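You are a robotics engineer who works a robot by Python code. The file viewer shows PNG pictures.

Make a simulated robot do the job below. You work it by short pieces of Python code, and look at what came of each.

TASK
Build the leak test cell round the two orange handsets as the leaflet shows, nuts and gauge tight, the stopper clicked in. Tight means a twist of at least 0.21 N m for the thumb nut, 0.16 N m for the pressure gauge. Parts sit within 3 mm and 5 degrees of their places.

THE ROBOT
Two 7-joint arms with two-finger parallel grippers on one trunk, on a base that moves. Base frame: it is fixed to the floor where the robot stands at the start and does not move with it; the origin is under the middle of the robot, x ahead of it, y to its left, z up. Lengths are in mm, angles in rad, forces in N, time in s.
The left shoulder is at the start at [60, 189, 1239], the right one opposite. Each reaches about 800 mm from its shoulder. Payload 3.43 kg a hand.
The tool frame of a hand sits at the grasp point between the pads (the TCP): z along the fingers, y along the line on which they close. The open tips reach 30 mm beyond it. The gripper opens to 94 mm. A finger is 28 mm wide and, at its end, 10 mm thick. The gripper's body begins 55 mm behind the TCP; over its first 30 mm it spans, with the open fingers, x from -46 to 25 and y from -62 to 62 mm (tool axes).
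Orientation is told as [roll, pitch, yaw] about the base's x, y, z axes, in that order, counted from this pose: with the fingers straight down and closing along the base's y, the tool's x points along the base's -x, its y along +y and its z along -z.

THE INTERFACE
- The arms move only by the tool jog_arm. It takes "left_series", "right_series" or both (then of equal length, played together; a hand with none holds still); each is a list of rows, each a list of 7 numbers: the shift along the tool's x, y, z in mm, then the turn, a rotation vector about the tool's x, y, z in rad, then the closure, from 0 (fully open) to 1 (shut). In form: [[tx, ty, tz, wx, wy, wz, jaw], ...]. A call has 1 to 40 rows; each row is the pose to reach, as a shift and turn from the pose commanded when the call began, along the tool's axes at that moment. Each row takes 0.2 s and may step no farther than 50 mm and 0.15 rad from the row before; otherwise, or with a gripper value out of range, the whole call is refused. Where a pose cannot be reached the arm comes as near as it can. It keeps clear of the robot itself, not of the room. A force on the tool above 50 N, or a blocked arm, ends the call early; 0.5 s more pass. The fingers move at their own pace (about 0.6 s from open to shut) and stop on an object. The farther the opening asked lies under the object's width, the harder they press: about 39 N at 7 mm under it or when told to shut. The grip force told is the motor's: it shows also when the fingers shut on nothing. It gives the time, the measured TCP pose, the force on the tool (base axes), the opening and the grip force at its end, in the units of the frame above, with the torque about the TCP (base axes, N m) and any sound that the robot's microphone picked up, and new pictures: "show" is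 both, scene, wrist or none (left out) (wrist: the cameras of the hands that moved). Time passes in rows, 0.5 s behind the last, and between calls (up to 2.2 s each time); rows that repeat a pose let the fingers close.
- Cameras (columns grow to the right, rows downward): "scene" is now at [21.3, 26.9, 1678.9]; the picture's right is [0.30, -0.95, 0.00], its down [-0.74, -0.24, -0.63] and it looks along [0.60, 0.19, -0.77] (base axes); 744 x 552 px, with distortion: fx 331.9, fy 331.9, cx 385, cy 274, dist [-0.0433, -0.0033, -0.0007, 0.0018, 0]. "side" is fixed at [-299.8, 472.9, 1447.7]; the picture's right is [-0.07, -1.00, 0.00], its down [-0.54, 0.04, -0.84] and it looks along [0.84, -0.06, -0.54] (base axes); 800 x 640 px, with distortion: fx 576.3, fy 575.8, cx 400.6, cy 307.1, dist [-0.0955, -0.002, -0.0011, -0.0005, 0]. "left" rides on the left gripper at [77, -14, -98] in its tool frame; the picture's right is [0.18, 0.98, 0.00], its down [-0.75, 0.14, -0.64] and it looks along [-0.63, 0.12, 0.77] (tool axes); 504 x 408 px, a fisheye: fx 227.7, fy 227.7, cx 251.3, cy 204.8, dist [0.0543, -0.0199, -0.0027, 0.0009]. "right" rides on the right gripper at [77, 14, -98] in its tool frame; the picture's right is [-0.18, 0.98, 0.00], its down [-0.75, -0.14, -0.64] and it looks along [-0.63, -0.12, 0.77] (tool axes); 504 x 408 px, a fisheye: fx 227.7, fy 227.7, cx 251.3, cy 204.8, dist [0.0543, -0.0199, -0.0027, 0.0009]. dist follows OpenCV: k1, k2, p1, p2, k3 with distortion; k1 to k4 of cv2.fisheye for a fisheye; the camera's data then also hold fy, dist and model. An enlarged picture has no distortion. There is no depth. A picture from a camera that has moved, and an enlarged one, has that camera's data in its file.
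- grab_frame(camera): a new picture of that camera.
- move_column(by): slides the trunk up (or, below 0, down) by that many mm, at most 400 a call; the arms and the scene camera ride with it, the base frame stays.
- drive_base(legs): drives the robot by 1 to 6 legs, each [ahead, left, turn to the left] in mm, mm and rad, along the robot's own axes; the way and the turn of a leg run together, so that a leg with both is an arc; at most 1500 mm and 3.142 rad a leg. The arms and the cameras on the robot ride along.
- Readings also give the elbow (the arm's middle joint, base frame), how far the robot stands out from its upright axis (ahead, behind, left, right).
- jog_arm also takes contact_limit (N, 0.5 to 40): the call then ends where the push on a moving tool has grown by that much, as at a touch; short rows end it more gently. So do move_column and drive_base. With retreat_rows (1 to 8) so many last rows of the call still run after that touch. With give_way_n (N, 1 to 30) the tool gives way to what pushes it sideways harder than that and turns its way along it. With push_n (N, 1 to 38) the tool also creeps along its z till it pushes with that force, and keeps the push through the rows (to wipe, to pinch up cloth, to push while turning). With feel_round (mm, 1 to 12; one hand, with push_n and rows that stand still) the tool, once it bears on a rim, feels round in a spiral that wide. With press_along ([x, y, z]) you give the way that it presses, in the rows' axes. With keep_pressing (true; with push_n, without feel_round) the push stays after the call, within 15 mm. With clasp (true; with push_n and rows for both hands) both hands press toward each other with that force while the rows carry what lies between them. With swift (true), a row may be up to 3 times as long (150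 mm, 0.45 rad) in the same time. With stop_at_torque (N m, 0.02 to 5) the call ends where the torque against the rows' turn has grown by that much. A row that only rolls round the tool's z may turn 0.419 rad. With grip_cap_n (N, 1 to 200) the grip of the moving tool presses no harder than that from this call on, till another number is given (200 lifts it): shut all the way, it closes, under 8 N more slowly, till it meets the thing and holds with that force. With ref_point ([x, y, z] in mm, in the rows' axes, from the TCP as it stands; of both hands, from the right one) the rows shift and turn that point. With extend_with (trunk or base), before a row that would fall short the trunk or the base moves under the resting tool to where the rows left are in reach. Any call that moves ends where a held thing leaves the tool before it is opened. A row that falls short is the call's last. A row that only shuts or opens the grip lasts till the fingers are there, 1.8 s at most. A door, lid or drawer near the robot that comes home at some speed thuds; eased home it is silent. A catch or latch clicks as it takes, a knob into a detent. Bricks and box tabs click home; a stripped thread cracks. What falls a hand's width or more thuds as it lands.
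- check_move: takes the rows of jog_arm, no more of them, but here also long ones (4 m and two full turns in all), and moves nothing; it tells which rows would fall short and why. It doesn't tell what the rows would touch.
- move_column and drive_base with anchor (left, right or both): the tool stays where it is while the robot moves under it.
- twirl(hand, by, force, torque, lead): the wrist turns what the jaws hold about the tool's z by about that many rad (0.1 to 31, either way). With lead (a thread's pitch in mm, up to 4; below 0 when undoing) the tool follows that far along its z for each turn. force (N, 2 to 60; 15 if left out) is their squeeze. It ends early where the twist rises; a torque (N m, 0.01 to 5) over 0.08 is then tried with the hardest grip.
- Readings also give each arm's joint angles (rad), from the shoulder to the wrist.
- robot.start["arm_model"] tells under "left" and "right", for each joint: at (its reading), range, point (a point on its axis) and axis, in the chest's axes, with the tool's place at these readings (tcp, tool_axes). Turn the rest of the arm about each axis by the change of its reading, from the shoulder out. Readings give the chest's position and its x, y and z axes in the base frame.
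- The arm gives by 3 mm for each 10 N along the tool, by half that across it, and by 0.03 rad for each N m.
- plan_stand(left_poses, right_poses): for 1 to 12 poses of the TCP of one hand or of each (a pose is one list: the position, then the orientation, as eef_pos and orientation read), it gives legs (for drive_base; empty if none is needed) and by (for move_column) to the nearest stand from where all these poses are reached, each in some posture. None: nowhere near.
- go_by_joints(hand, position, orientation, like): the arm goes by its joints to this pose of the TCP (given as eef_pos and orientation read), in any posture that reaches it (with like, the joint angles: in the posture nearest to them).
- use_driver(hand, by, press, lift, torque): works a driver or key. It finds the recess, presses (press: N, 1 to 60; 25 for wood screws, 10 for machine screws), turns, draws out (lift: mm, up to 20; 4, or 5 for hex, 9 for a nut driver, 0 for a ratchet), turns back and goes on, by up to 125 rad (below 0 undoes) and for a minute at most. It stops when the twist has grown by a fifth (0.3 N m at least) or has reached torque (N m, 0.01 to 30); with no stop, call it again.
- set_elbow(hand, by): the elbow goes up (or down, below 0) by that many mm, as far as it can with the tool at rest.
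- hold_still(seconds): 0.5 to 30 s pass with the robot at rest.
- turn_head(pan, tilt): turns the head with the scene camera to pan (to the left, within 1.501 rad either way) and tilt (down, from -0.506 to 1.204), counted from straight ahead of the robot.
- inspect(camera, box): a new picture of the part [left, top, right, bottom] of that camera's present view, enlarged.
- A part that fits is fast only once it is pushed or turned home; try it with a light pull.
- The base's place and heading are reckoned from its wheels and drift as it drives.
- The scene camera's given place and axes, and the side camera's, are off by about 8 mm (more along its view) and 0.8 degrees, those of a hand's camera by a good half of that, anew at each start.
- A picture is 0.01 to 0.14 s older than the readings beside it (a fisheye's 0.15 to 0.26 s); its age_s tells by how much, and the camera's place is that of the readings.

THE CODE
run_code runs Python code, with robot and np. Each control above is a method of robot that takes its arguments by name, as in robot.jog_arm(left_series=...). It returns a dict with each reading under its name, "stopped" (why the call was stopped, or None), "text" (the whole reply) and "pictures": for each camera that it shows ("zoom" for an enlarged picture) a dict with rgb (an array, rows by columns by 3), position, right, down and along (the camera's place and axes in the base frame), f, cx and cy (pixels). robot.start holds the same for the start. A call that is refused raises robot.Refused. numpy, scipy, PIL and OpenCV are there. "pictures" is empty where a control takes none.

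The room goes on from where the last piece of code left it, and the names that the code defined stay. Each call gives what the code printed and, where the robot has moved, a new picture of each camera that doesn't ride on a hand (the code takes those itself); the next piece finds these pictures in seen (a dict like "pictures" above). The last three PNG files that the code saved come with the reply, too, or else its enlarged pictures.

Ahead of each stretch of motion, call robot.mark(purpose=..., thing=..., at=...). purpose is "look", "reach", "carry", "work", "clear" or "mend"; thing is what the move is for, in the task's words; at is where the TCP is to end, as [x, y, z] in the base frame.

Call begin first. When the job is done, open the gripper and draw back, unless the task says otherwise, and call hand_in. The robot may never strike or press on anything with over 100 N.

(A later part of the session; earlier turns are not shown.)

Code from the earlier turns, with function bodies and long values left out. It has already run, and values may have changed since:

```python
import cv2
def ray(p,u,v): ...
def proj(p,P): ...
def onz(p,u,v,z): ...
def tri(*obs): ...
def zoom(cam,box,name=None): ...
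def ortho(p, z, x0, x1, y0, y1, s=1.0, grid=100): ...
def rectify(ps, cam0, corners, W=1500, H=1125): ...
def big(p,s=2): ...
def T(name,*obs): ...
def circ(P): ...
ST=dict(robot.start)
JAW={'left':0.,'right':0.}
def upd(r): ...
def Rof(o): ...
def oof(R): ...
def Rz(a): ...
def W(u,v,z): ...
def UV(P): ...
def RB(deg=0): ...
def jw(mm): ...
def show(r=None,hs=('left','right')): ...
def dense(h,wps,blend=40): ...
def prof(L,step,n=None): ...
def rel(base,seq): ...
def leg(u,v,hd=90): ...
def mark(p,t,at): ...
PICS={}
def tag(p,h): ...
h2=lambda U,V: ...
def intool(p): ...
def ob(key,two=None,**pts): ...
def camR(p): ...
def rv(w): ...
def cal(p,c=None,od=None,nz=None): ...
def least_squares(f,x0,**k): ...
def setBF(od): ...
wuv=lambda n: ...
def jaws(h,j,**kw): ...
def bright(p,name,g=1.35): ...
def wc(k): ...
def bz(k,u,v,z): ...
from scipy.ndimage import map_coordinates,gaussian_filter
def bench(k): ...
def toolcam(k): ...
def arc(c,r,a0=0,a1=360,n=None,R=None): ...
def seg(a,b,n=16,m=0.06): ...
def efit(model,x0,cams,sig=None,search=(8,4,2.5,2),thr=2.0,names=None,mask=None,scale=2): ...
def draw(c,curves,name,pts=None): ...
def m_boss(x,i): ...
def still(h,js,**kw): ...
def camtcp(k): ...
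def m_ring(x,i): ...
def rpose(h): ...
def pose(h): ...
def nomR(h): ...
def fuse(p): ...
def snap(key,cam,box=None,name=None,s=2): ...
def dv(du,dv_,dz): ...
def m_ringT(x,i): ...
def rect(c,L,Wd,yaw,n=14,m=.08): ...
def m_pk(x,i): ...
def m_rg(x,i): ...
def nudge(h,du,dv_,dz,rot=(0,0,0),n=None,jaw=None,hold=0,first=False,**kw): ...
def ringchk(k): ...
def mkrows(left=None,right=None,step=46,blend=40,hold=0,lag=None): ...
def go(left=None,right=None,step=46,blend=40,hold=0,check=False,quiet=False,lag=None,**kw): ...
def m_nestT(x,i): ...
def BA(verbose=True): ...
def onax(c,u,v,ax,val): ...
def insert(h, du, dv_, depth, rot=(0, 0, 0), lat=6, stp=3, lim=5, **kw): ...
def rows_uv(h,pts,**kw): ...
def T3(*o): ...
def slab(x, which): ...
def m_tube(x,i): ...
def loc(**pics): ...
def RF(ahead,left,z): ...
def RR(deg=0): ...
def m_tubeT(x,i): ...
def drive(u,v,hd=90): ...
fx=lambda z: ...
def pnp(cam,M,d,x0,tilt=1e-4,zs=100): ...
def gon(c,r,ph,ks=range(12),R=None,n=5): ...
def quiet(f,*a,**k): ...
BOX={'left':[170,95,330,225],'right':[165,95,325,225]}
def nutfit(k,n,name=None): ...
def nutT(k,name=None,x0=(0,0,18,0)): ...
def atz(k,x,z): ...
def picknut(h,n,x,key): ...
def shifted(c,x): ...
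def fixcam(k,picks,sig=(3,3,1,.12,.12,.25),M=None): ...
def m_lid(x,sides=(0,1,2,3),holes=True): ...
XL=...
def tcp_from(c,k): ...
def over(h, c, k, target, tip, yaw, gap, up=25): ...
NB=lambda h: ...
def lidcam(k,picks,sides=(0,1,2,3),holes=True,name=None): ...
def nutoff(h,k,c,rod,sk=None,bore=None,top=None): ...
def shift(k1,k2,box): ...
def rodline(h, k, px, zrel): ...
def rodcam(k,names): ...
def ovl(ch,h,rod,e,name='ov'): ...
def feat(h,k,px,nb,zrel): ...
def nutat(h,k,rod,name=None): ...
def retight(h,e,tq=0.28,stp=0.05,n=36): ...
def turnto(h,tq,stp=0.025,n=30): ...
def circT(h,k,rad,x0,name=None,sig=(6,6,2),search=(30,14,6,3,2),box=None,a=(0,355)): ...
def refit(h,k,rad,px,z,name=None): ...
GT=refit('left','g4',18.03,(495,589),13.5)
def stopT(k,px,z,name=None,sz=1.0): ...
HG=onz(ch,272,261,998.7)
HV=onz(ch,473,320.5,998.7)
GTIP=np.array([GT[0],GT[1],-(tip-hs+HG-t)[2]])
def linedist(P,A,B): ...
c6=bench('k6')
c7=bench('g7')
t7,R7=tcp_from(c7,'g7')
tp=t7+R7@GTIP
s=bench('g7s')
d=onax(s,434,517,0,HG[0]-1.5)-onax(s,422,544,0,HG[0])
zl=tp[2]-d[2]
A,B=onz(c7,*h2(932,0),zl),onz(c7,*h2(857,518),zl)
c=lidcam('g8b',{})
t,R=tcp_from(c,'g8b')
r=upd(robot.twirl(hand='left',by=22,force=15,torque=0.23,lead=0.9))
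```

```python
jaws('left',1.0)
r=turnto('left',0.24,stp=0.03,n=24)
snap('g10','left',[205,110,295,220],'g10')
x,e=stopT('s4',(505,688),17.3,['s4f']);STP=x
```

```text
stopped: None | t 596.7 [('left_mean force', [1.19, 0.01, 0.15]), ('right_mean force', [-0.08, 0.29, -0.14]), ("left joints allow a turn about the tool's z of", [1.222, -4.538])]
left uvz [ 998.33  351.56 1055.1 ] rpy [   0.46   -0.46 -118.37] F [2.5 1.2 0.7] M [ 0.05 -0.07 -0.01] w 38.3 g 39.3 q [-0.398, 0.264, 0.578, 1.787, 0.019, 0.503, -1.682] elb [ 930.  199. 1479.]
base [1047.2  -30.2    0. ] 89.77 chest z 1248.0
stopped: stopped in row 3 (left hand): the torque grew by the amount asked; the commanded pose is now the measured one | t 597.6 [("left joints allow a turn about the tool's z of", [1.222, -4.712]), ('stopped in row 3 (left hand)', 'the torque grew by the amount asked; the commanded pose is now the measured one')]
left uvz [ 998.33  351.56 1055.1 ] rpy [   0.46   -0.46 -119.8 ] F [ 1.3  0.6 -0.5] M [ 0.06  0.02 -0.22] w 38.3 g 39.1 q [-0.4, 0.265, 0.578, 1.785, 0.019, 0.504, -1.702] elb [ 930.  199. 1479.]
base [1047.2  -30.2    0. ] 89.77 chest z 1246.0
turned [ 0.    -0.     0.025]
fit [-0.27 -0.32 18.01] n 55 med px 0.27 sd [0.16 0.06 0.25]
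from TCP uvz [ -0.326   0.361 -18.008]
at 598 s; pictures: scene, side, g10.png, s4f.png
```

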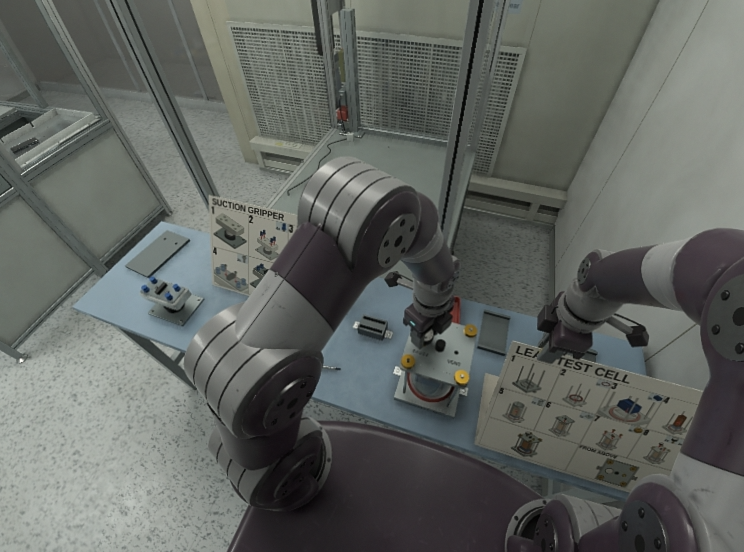

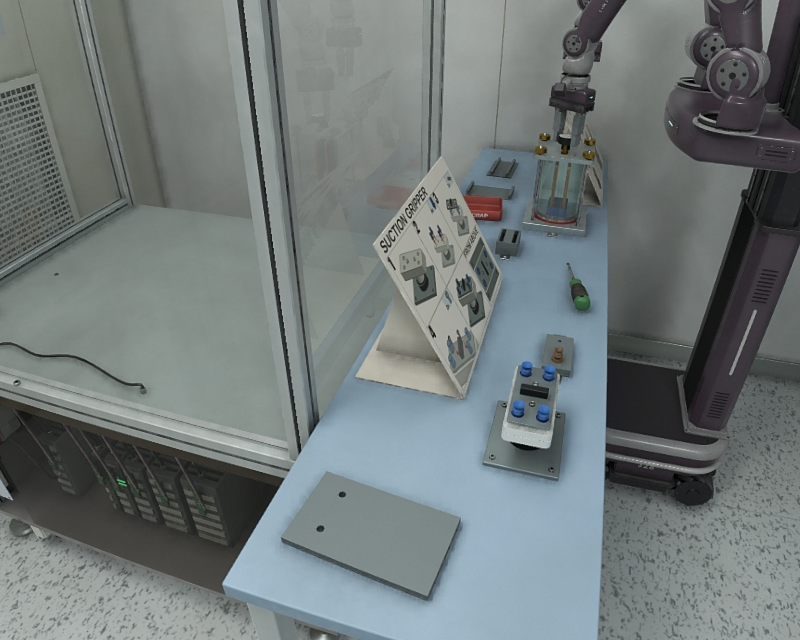

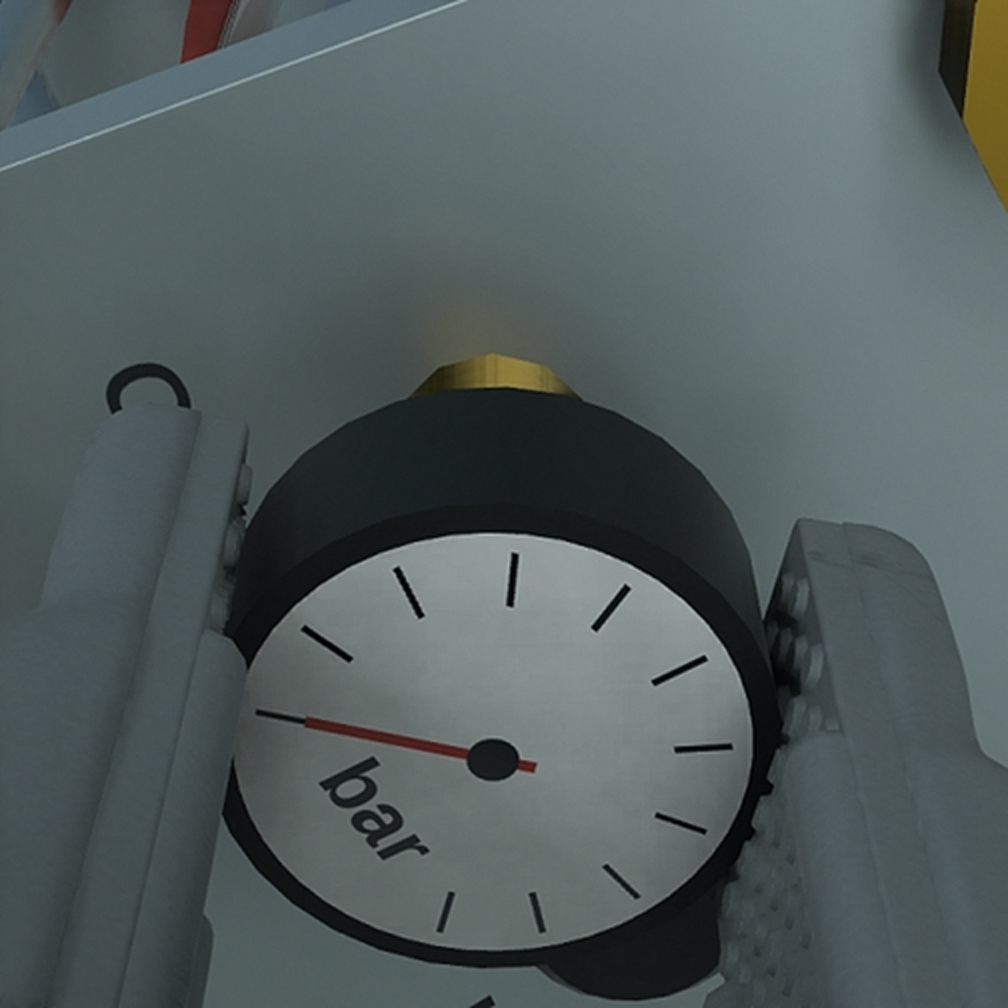

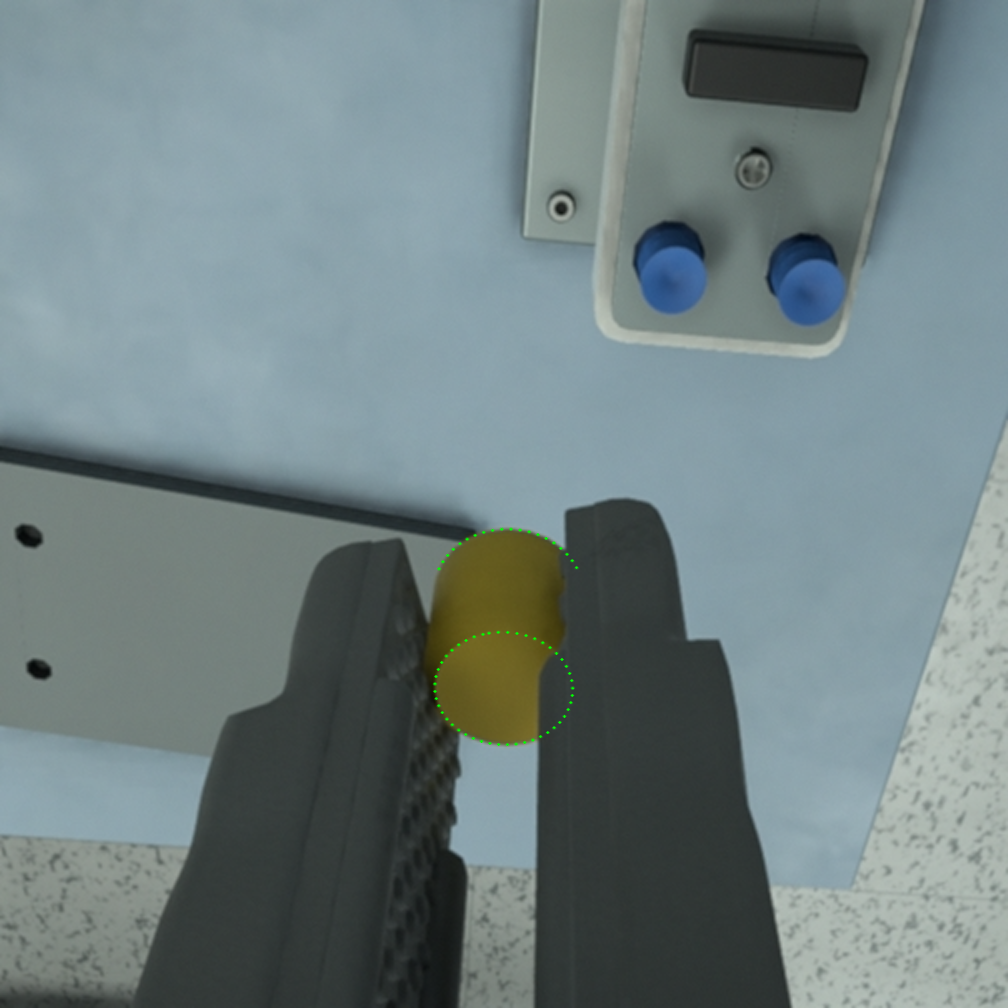

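```python
snap('m7','side',[560,115,620,163],'m7');snap('n2s7','side',[520,120,565,156],'n2s7');snap('m7w','side',[500,105,640,217]);snap('m7x','side',[500,120,640,232],'m7x')
def edgey(k,x0,x1,y0,slope,w=5):
    g=cv2.cvtColor(PICS[k]['rgb'],cv2.COLOR_RGB2GRAY).astype(float);t=np.arange(-w,w+.01,.05);xs=np.arange(x0,x1)
    pr=map_coordinates(g,[(y0+slope*(xs-x0))[:,None]+t,xs[:,None]+0*t],order=3).mean(0);return round(float(t[pr.argmax()]),2)
for k in('m1','m2','m4','m6a','m7'):
    print(k,'edge near rFR',edgey(k,250,400,595.5,.083),'mid',edgey(k,60,160,579.5,.083),'GAUGE',shift('m1',k,(165,495,225,565)),'VENT',shift('m1',k,(188,400,232,442)))
for k in('n2s','n2s3','n2s4','n2s7'):
    print(k,'edge near rFL',edgey(k,310,430,566,.085),'mid',edgey(k,650,790,595,.085))
for k in('m5w','m6w','m7w'):
    print(k,'near rFL',edgey(k,210,270,296,.083,4),'mid',edgey(k,320,400,305,.083,4))
```

```text
m1 edge near rFR 1.45 mid -1.15 GAUGE (array([0., 0.], dtype=float32), 1.0) VENT (array([0., 0.], dtype=float32), 1.0)
m2 edge near rFR 1.65 mid -0.5 GAUGE (array([-0.28,  0.02], dtype=float32), 0.947) VENT (array([-0.6 , -0.34], dtype=float32), 0.934)
m4 edge near rFR 0.35 mid -1.25 GAUGE (array([-0.72, -0.68], dtype=float32), 0.98) VENT (array([-1.61, -1.19], dtype=float32), 0.932)
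m6a edge near rFR 1.9 mid -0.4 GAUGE (array([-0.47,  0.22], dtype=float32), 0.915) VENT (array([-1.26, -0.11], dtype=float32), 0.945)
m7 edge near rFR 2.1 mid -0.3 GAUGE (array([-0.16,  0.34], dtype=float32), 0.916) VENT (array([-0.84,  0.25], dtype=float32), 0.567)
n2s edge near rFL 1.15 mid 4.4
n2s3 edge near rFL 2.1 mid 4.9
n2s4 edge near rFL 3.3 mid 5.0
n2s7 edge near rFL 2.2 mid 5.0
m5w near rFL 1.65 mid 2.8
m6w near rFL 1.6 mid 2.85
m7w near rFL 1.55 mid 2.85
at 598 s; pictures: m7.png, n2s7.png, m7x.png
```

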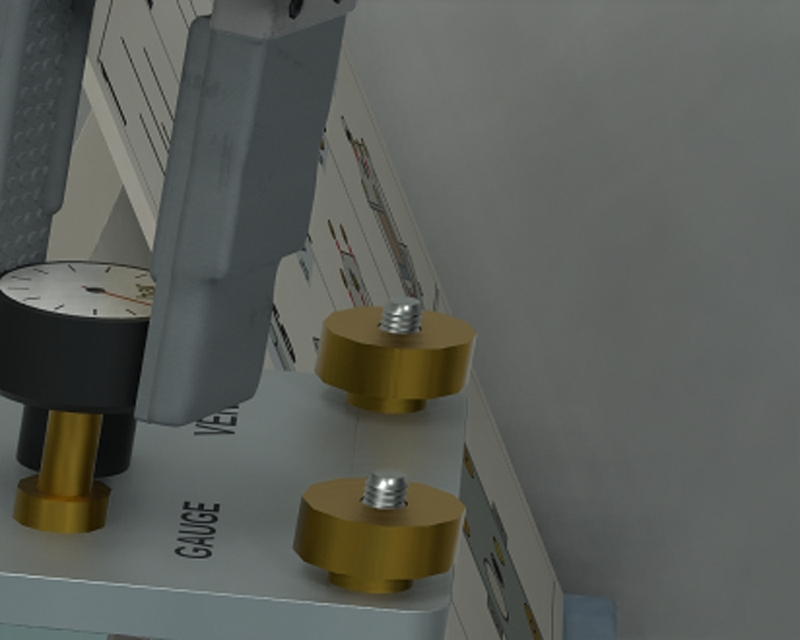

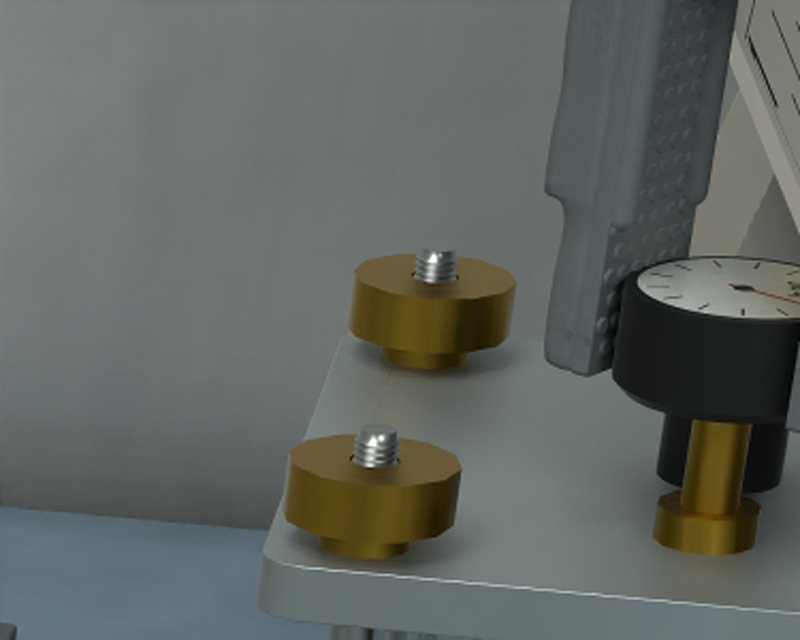

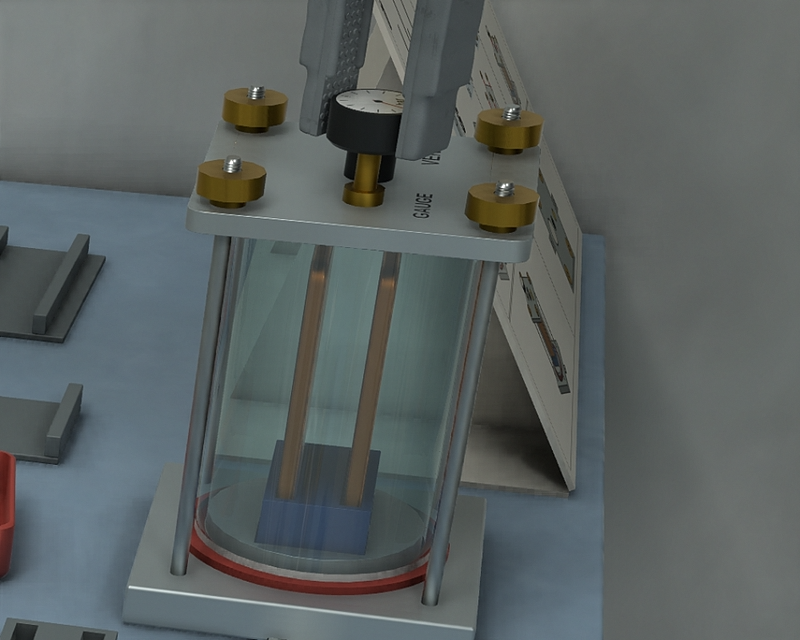

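```python
pl=UV(pose('left')[0])
mark('clear','pressure gauge',W(885,455,1145));jaws('left',jw(56))
t=HV+[2.9,-0.7,0]
mark('carry','stopper',W(t[0],t[1],1036))
L=[(W(pl[0],pl[1],1098),pose('left')[1]),(W(885,455,1145),RB(-115),jw(75))]
Rr=[(W(1120,348,1128),RB(90)),(W(t[0],t[1],1085),),(W(t[0],t[1],1054),)]
go(left=L,right=Rr,check=True)
r=go(left=L,right=Rr,step=30,blend=14,hold=2,lag=dict(right=4))
snap('s5','right',BOX['right'],'s5')
snap('s5l','left',None,'s5l');q=proj(bench('s5l'),HV+[3,0,12])[0];print(q)
snap('s5lz','left',[int(q[0]-22),int(q[1]-22),int(q[0]+22),int(q[1]+22)],'s5lz')
```

```text
stopped: None | t 598.4 [('left_mean force', [0.62, 0.18, -0.13]), ('right_mean force', [-0.17, 0.02, -0.31]), ("left joints allow a turn about the tool's z of", [1.222, -4.712])]
left uvz [ 998.08  351.36 1055.3 ] rpy [   0.46   -0.57 -119.23] F [0.3 0.1 0.5] M [0.01 0.03 0.  ] w 56.8 g 0.0 q [-0.4, 0.265, 0.578, 1.785, 0.017, 0.506, -1.695] elb [ 930.  199. 1479.]
base [1047.2  -30.2    0. ] 89.77 chest z 1246.0
least hand distance 177
7 rows; every row is in reach
least hand distance 216
stopped: None | t 602.1 [('left_mean force', [-0.12, 0.16, -0.04]), ('right_mean force', [0.05, 0.26, -0.07]), ("left joints allow a turn about the tool's z of", [1.047, -4.887]), ("right joints allow a turn about the tool's z of", [4.014, -1.92])]
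left uvz [ 885.17  454.85 1145.8 ] rpy [   0.17   -0.06 -115.28] F [ 1.1 -0.9  0.4] M [-0.03  0.01  0.01] w 74.6 g 0.0 q [-0.059, 0.363, 0.361, 1.511, 0.002, 0.904, -1.951] elb [ 870.  216. 1492.]
right uvz [1074.9   347.98 1052.5 ] rpy [ 0.06 -0.23 90.24] F [ 0.3  0.2 -0.1] M [ 0.03  0.02 -0.02] w 16.1 g 38.8 q [-0.473, 0.297, 0.574, 1.74, 0.005, 0.529, -1.108] elb [1149.  200. 1474.]
base [1047.2  -30.2    0. ] 89.77 chest z 1246.7
[217.109 249.607]
at 602 s; pictures: scene, side, s5.png, s5l.png, s5lz.png
```

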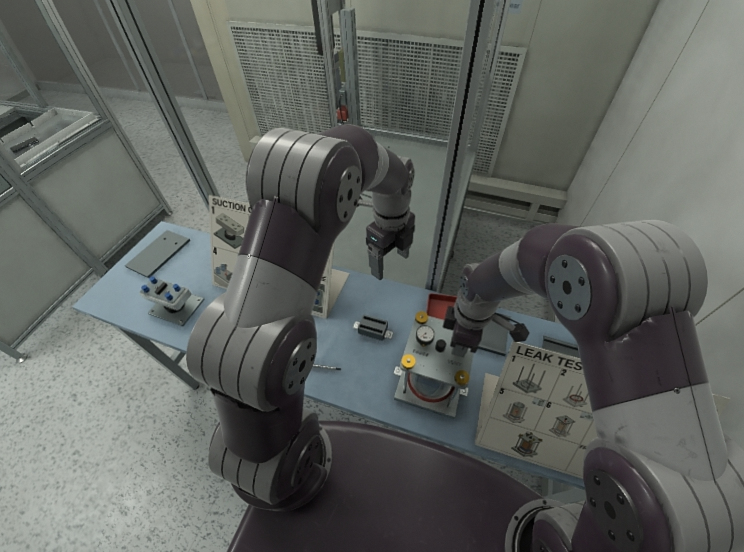

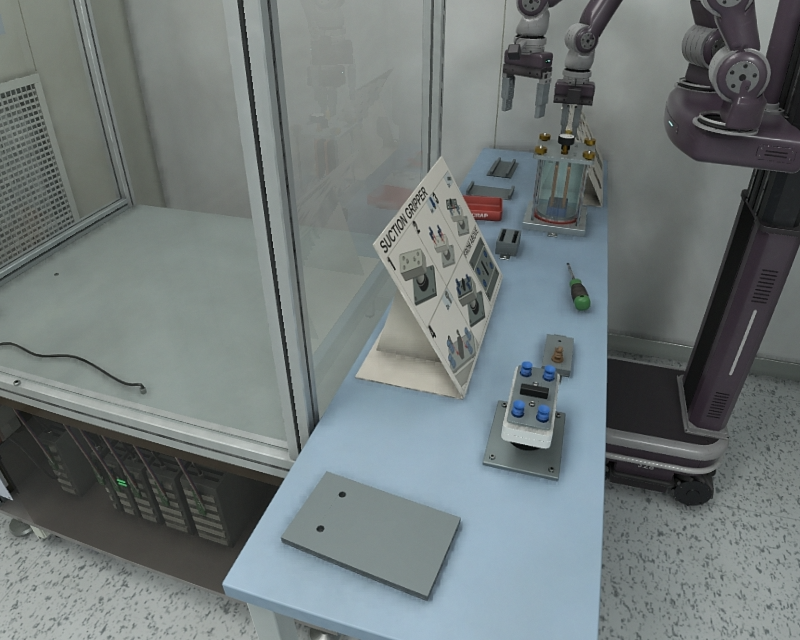

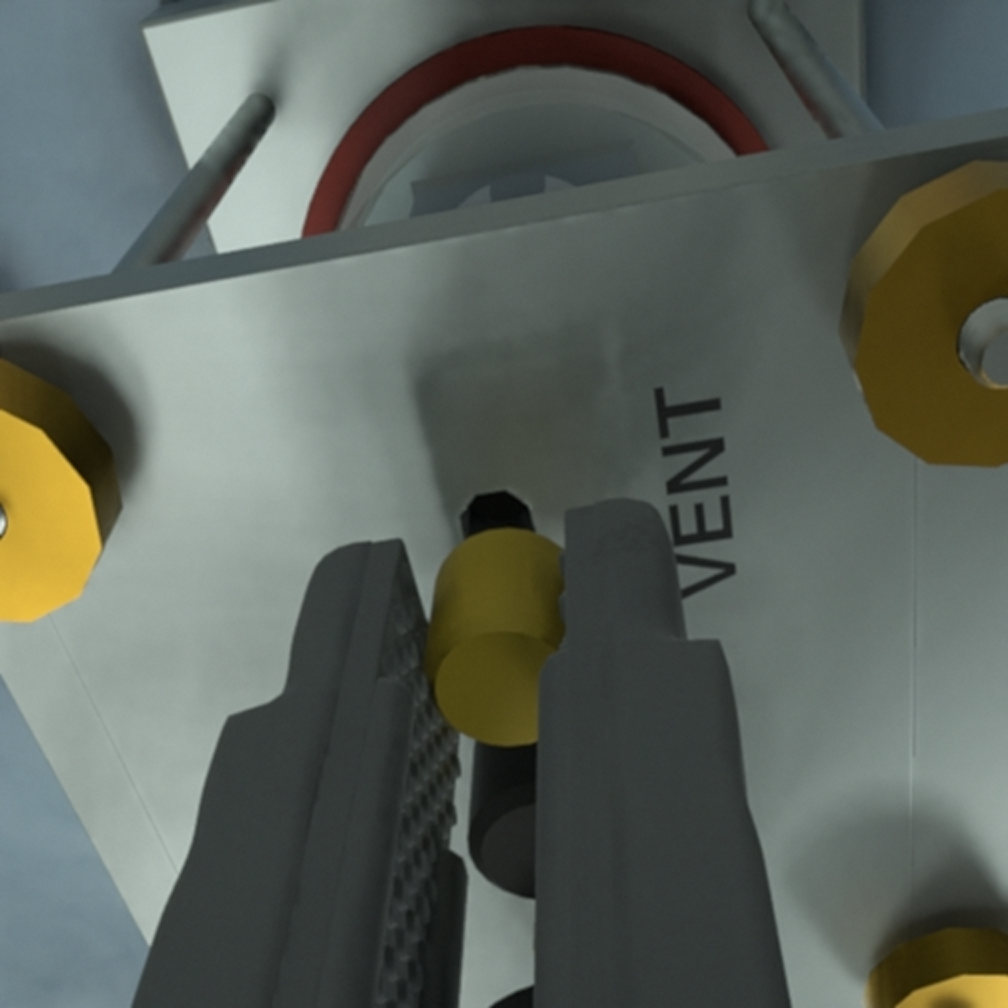

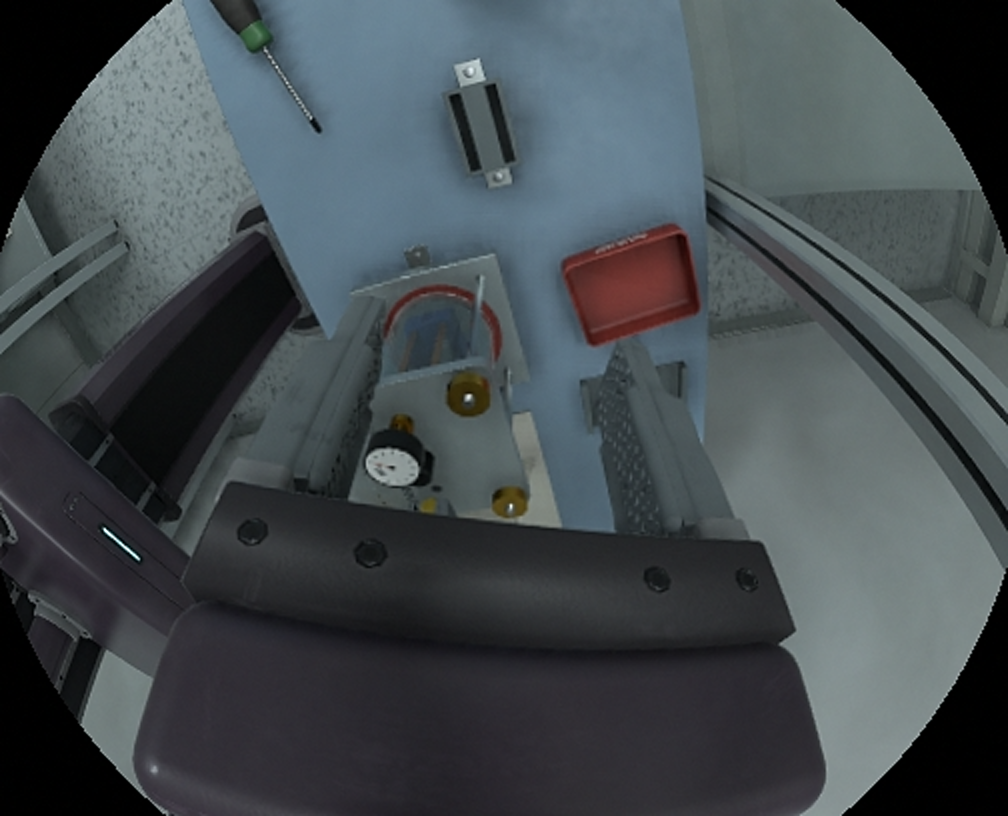

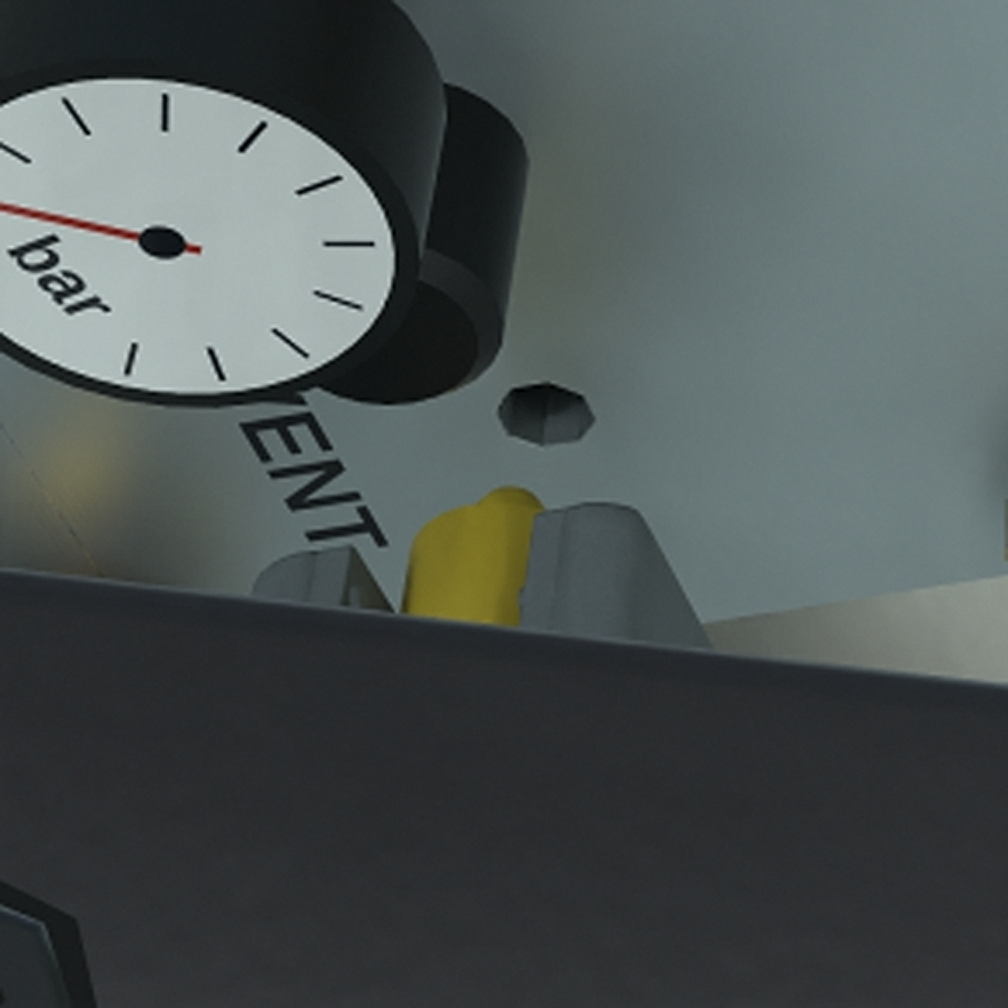

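```python
x,e=stopT('s5',(505,688),17.5);STP=np.array([(x[0]+STP[0])/2,-0.15,(x[2]+STP[2])/2])
snap('s5b','right',None);c=lidcam('s5b',{},holes=False,name=['s5bf']);t,R=tcp_from(c,'s5b');hv=XL[:3]+Rz(np.radians(XL[3]))@[38,0,0];d0=t+R@(STP+[0,0,19.5])-hv;print('lid fit: head foot - hole',d0)
c5=bench('s5');t5,R5=tcp_from(c5,'s5');f=t5+R5@(STP+[0,0,19.5])
for z in(14,15,16,17): print('right',z,(f-onz(c5,*h2(497.5,520),f[2]-z))[:2])
cl=bench('s5lz');h0=onz(cl,*h2(546,413),998.7)
for z in(8,9,10,11): print('left',z,onz(cl,*h2(512,506),998.7+z)-h0)
snap('s5s','side',[545,105,590,141],'s5s')
```

```text
fit [ 0.51 -0.01 16.79] n 50 med px 0.21 sd [0.19 0.08 0.31]
from TCP uvz [  0.464  -0.012 -16.792]
fit [ 0.01  0.16 -1.55  0.01 -0.01  0.14] n 62 med px 0.23 sd [0.3  0.41 0.26 0.1  0.09 0.13]
lid fit: head foot - hole [ 2.94  -2.004 15.896]
right 14 [-2.771 -1.278]
right 15 [-2.251 -1.422]
right 16 [-1.731 -1.566]
right 17 [-1.211 -1.71 ]
left 8 [ 3.71  -3.998  8.   ]
left 9 [ 2.563 -3.456  9.   ]
left 10 [ 1.416 -2.915 10.   ]
left 11 [ 0.269 -2.373 11.   ]
at 602 s; pictures: s5bf.png, s5s.png
```

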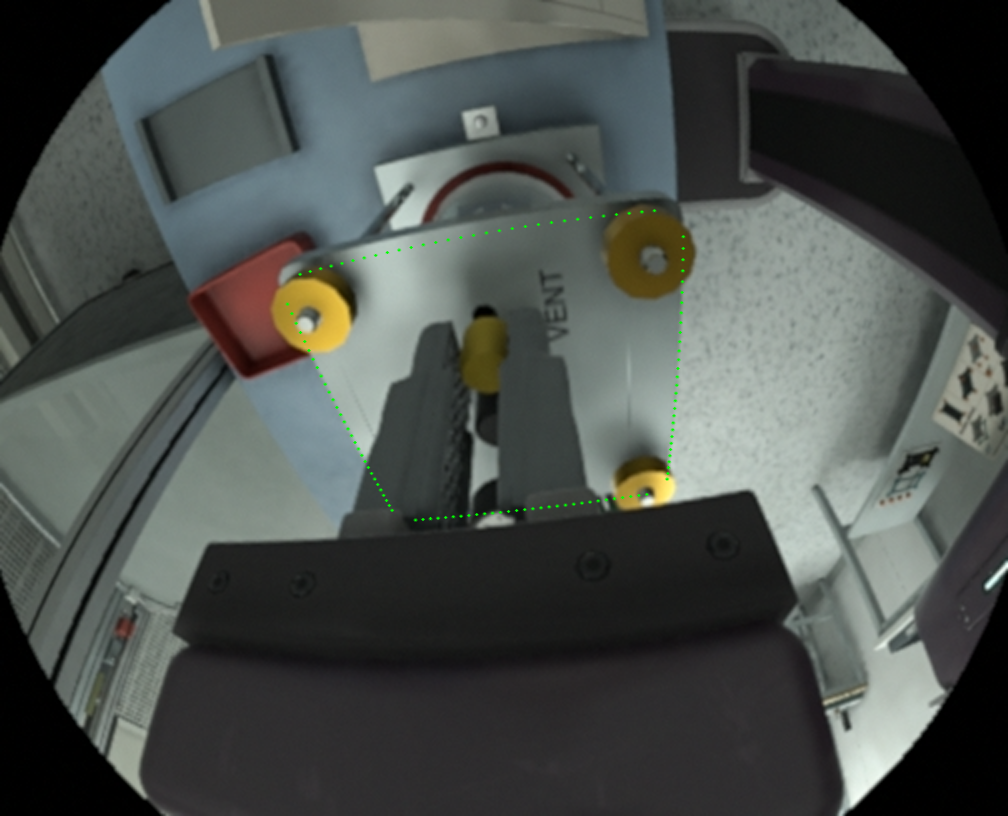

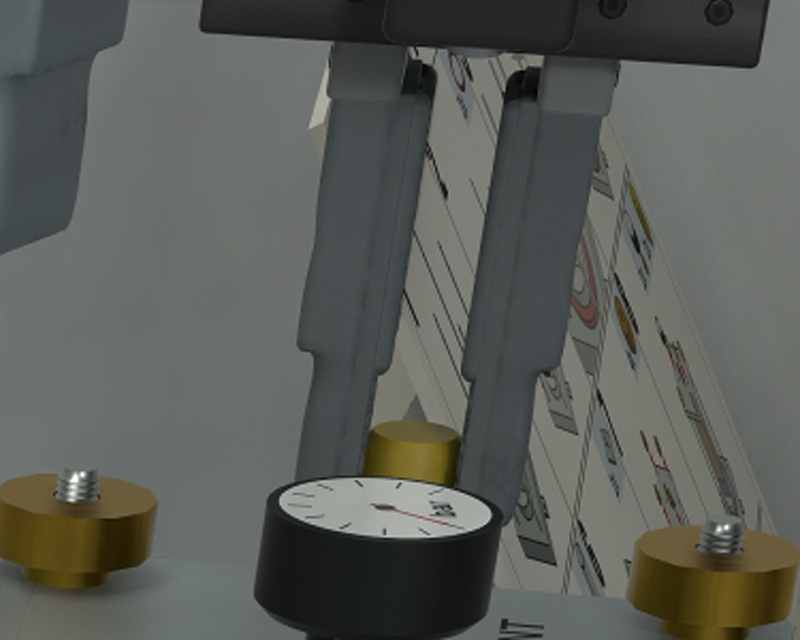

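```python
c=fixcam('s5b',dict(rBL=(304,324.5),rBR=(655,261.5),rFR=(648,499)));t,R=tcp_from(c,'s5b');print('rods: head foot - hole',t+R@(STP+[0,0,19.5])-HV)
s=fixcam('s5s',dict(rBL=(79,472),rBR=(723,520)),sig=(.1,3,3,.01,.01,.01));print('side',onax(s,416,432,0,HV[0]-1.5)-[0,0,19.5]-HV)
```

```text
fixcam [-5.04 -0.53 -1.23 -0.05  0.02 -0.22] [ 0.2 -0.3 -0.2  0.2  0.   0.1]
rods: head foot - hole [-1.722 -2.643 16.223]
fixcam [-0.   -0.15 -0.49  0.01  0.   -0.  ] [ 0.1 -2.2 -0.1  2.1]
side [-1.5   -2.326 17.92 ]
at 602 s; pictures: none, as the robot has not moved
```

```python
z0=pose('right')[0][2]
r=insert('right',1.2,1.55,18,lat=6,stp=1.5,lim=3.5);print('down',z0-pose('right')[0][2])
snap('s6','right',BOX['right'],'s6')
snap('s6lz','left',[int(q[0]-22),int(q[1]-22),int(q[0]+22),int(q[1]+22)],'s6lz')
```

```text
stopped: stopped in row 11 (right hand): the force on the tool changed by as much as was asked; the commanded pose now lies on the row's line, as far along as the tool got | t 604.9 [("right joints allow a turn about the tool's z of", [4.014, -1.745]), ('stopped in row 11 (right hand)', "the force on the tool changed by as much as was asked; the commanded pose now lies on the row's line, as far along as the tool got")]
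right uvz [1073.07  350.52 1040.3 ] rpy [ 0.06 -0.29 90.24] F [-3.  -0.4  1. ] M [-0.05  0.1   0.  ] w 16.1 g 39.3 q [-0.466, 0.328, 0.588, 1.724, 0.01, 0.499, -1.119] elb [1148.  206. 1465.]
base [1047.2  -30.2    0. ] 89.77 chest z 1246.7
down 12.743597944977182
at 605 s; pictures: scene, side, s6.png, s6lz.png
```

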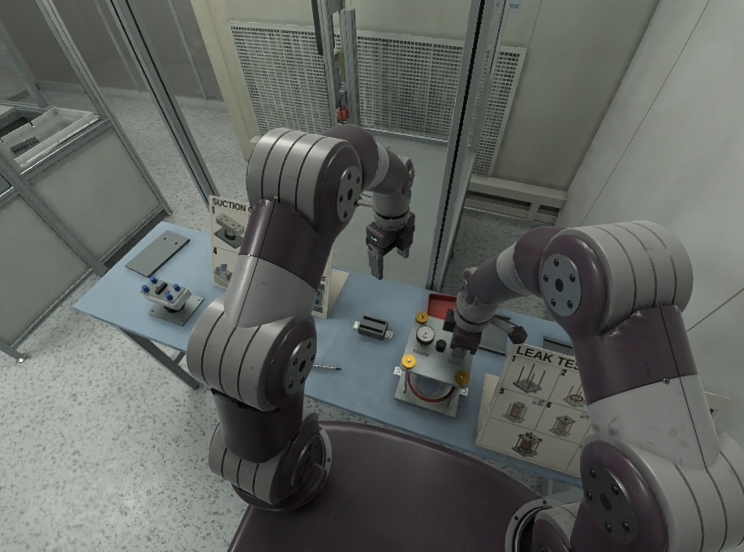

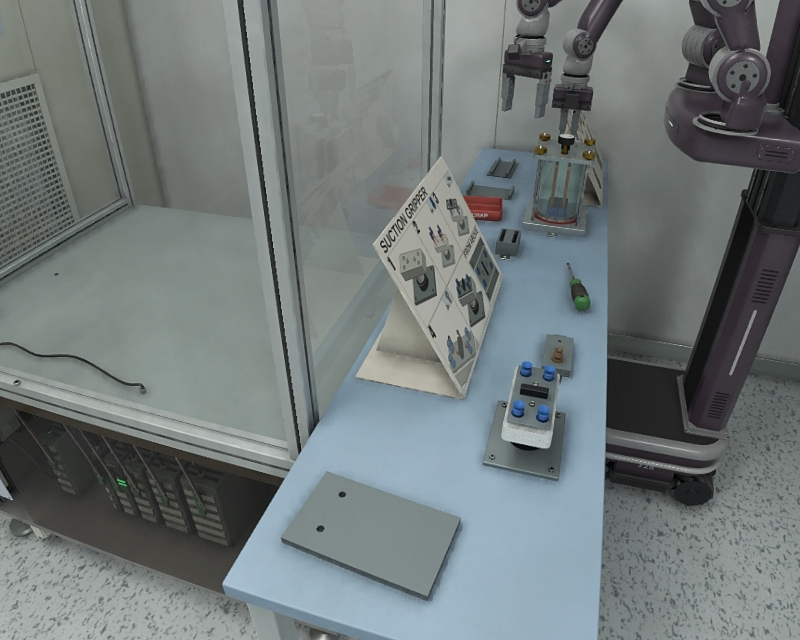

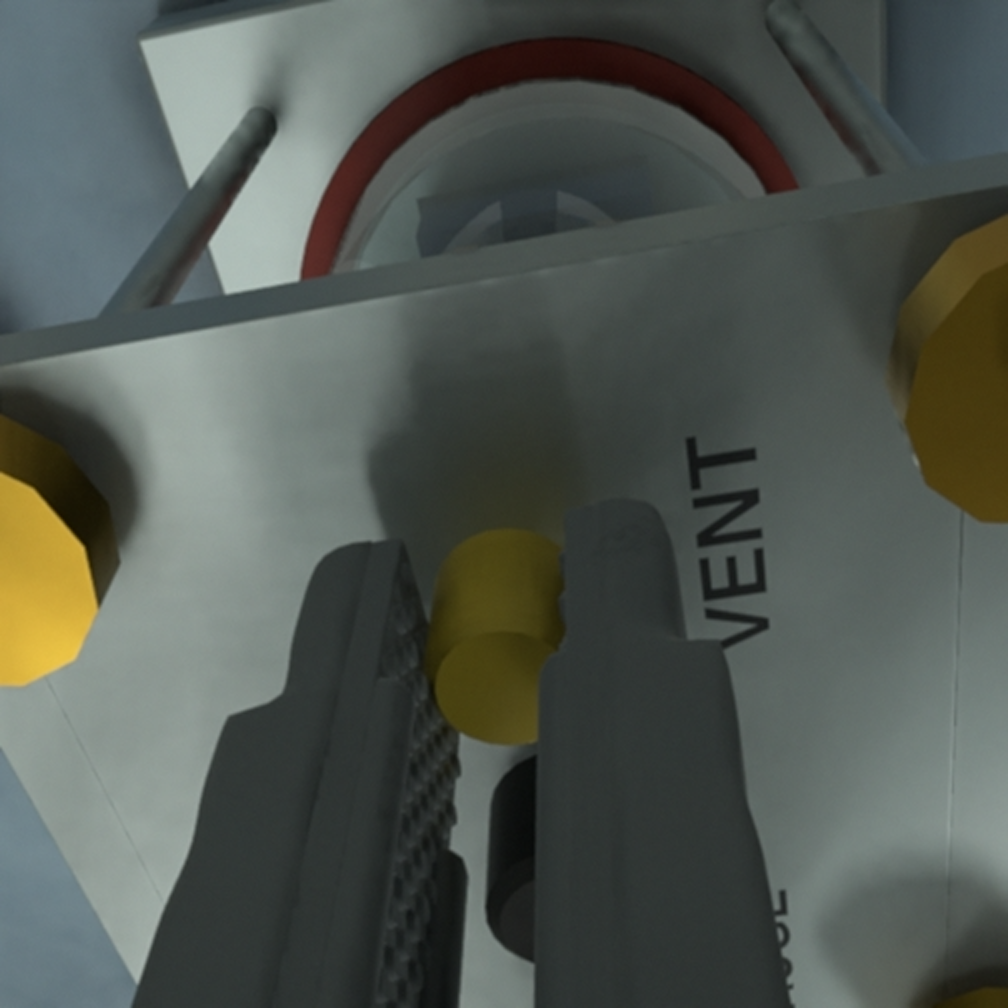

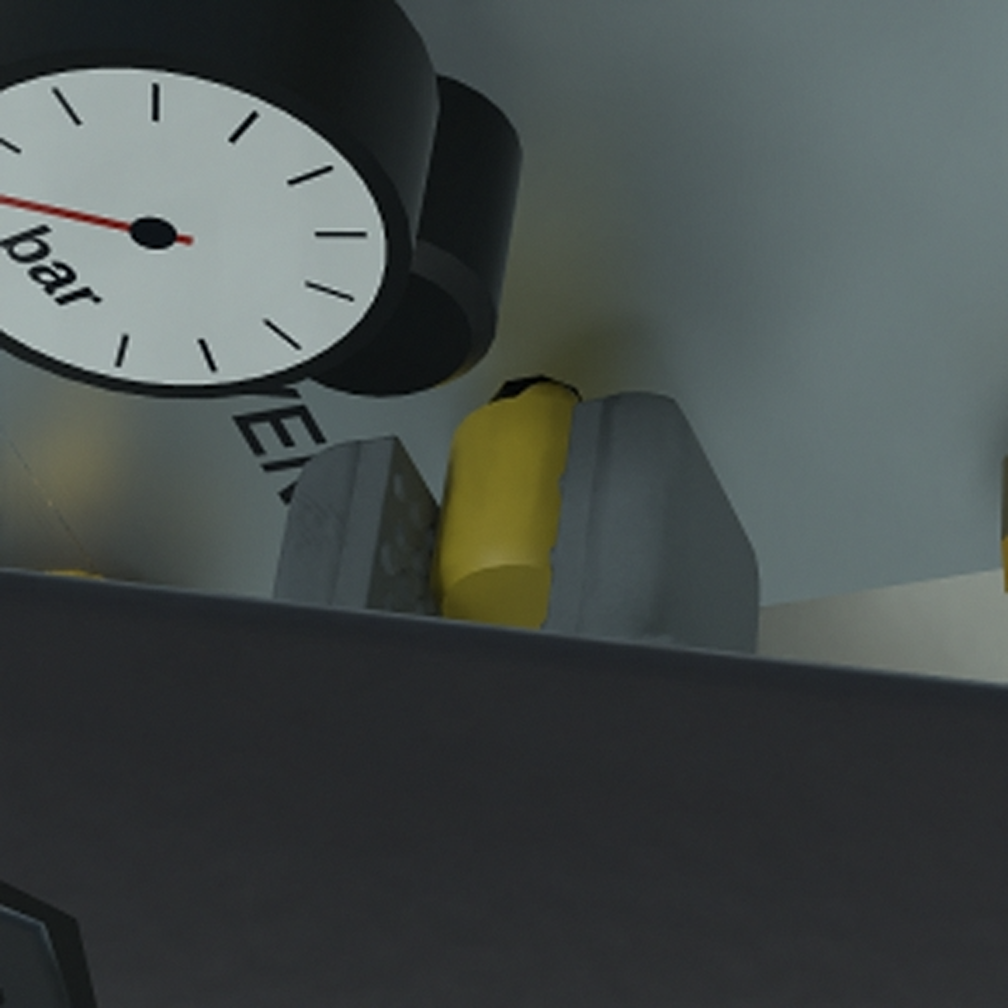

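```python
mark('work','stopper',pose('right')[0]+[0,0,-4.5]);z1=pose('right')[0][2]
r=rows_uv('right',[(-0.8,0,0)]*7,push_n=18);print('down',z1-pose('right')[0][2]);print(r['text'][-250:])
snap('s7','right',BOX['right'],'s7')
snap('s7lz','left',[int(q[0]-22),int(q[1]-22),int(q[0]+22),int(q[1]+22)],'s7lz')
```

```text
stopped: None | t 606.4 [('left_mean force', [0.06, -0.03, 0.1]), ('right_mean force', [-2.13, -1.57, 13.79]), ("right joints allow a turn about the tool's z of", [4.014, -1.92]), ('heard', 'snap')]
right uvz [1072.56  350.77 1036.9 ] rpy [ 0.   -0.11 90.24] F [-1.2 -3.3 19.6] M [-0.09 -0.06  0.02] w 16.1 g 38.9 q [-0.469, 0.346, 0.592, 1.714, 0.005, 0.489, -1.112] elb [1146.  210. 1464.]
base [1047.2  -30.2    0. ] 89.77 chest z 1247.5
down 3.999624496663955
 y, heading: [943.7, -390.4, 1.234]
stands out: [536.0, 261.0, 266.0, 276.0]
chest position: [943.0, -390.8, 1247.5]
chest axes: [[0.3292, 0.9443, 0.0001], [-0.9443, 0.3292, -0.0007], [-0.0007, 0.0001, 1.0]]
head pan, tilt: [0.309, 0.883]
heard: snap
at 606 s; pictures: scene, side, s7.png, s7lz.png
```

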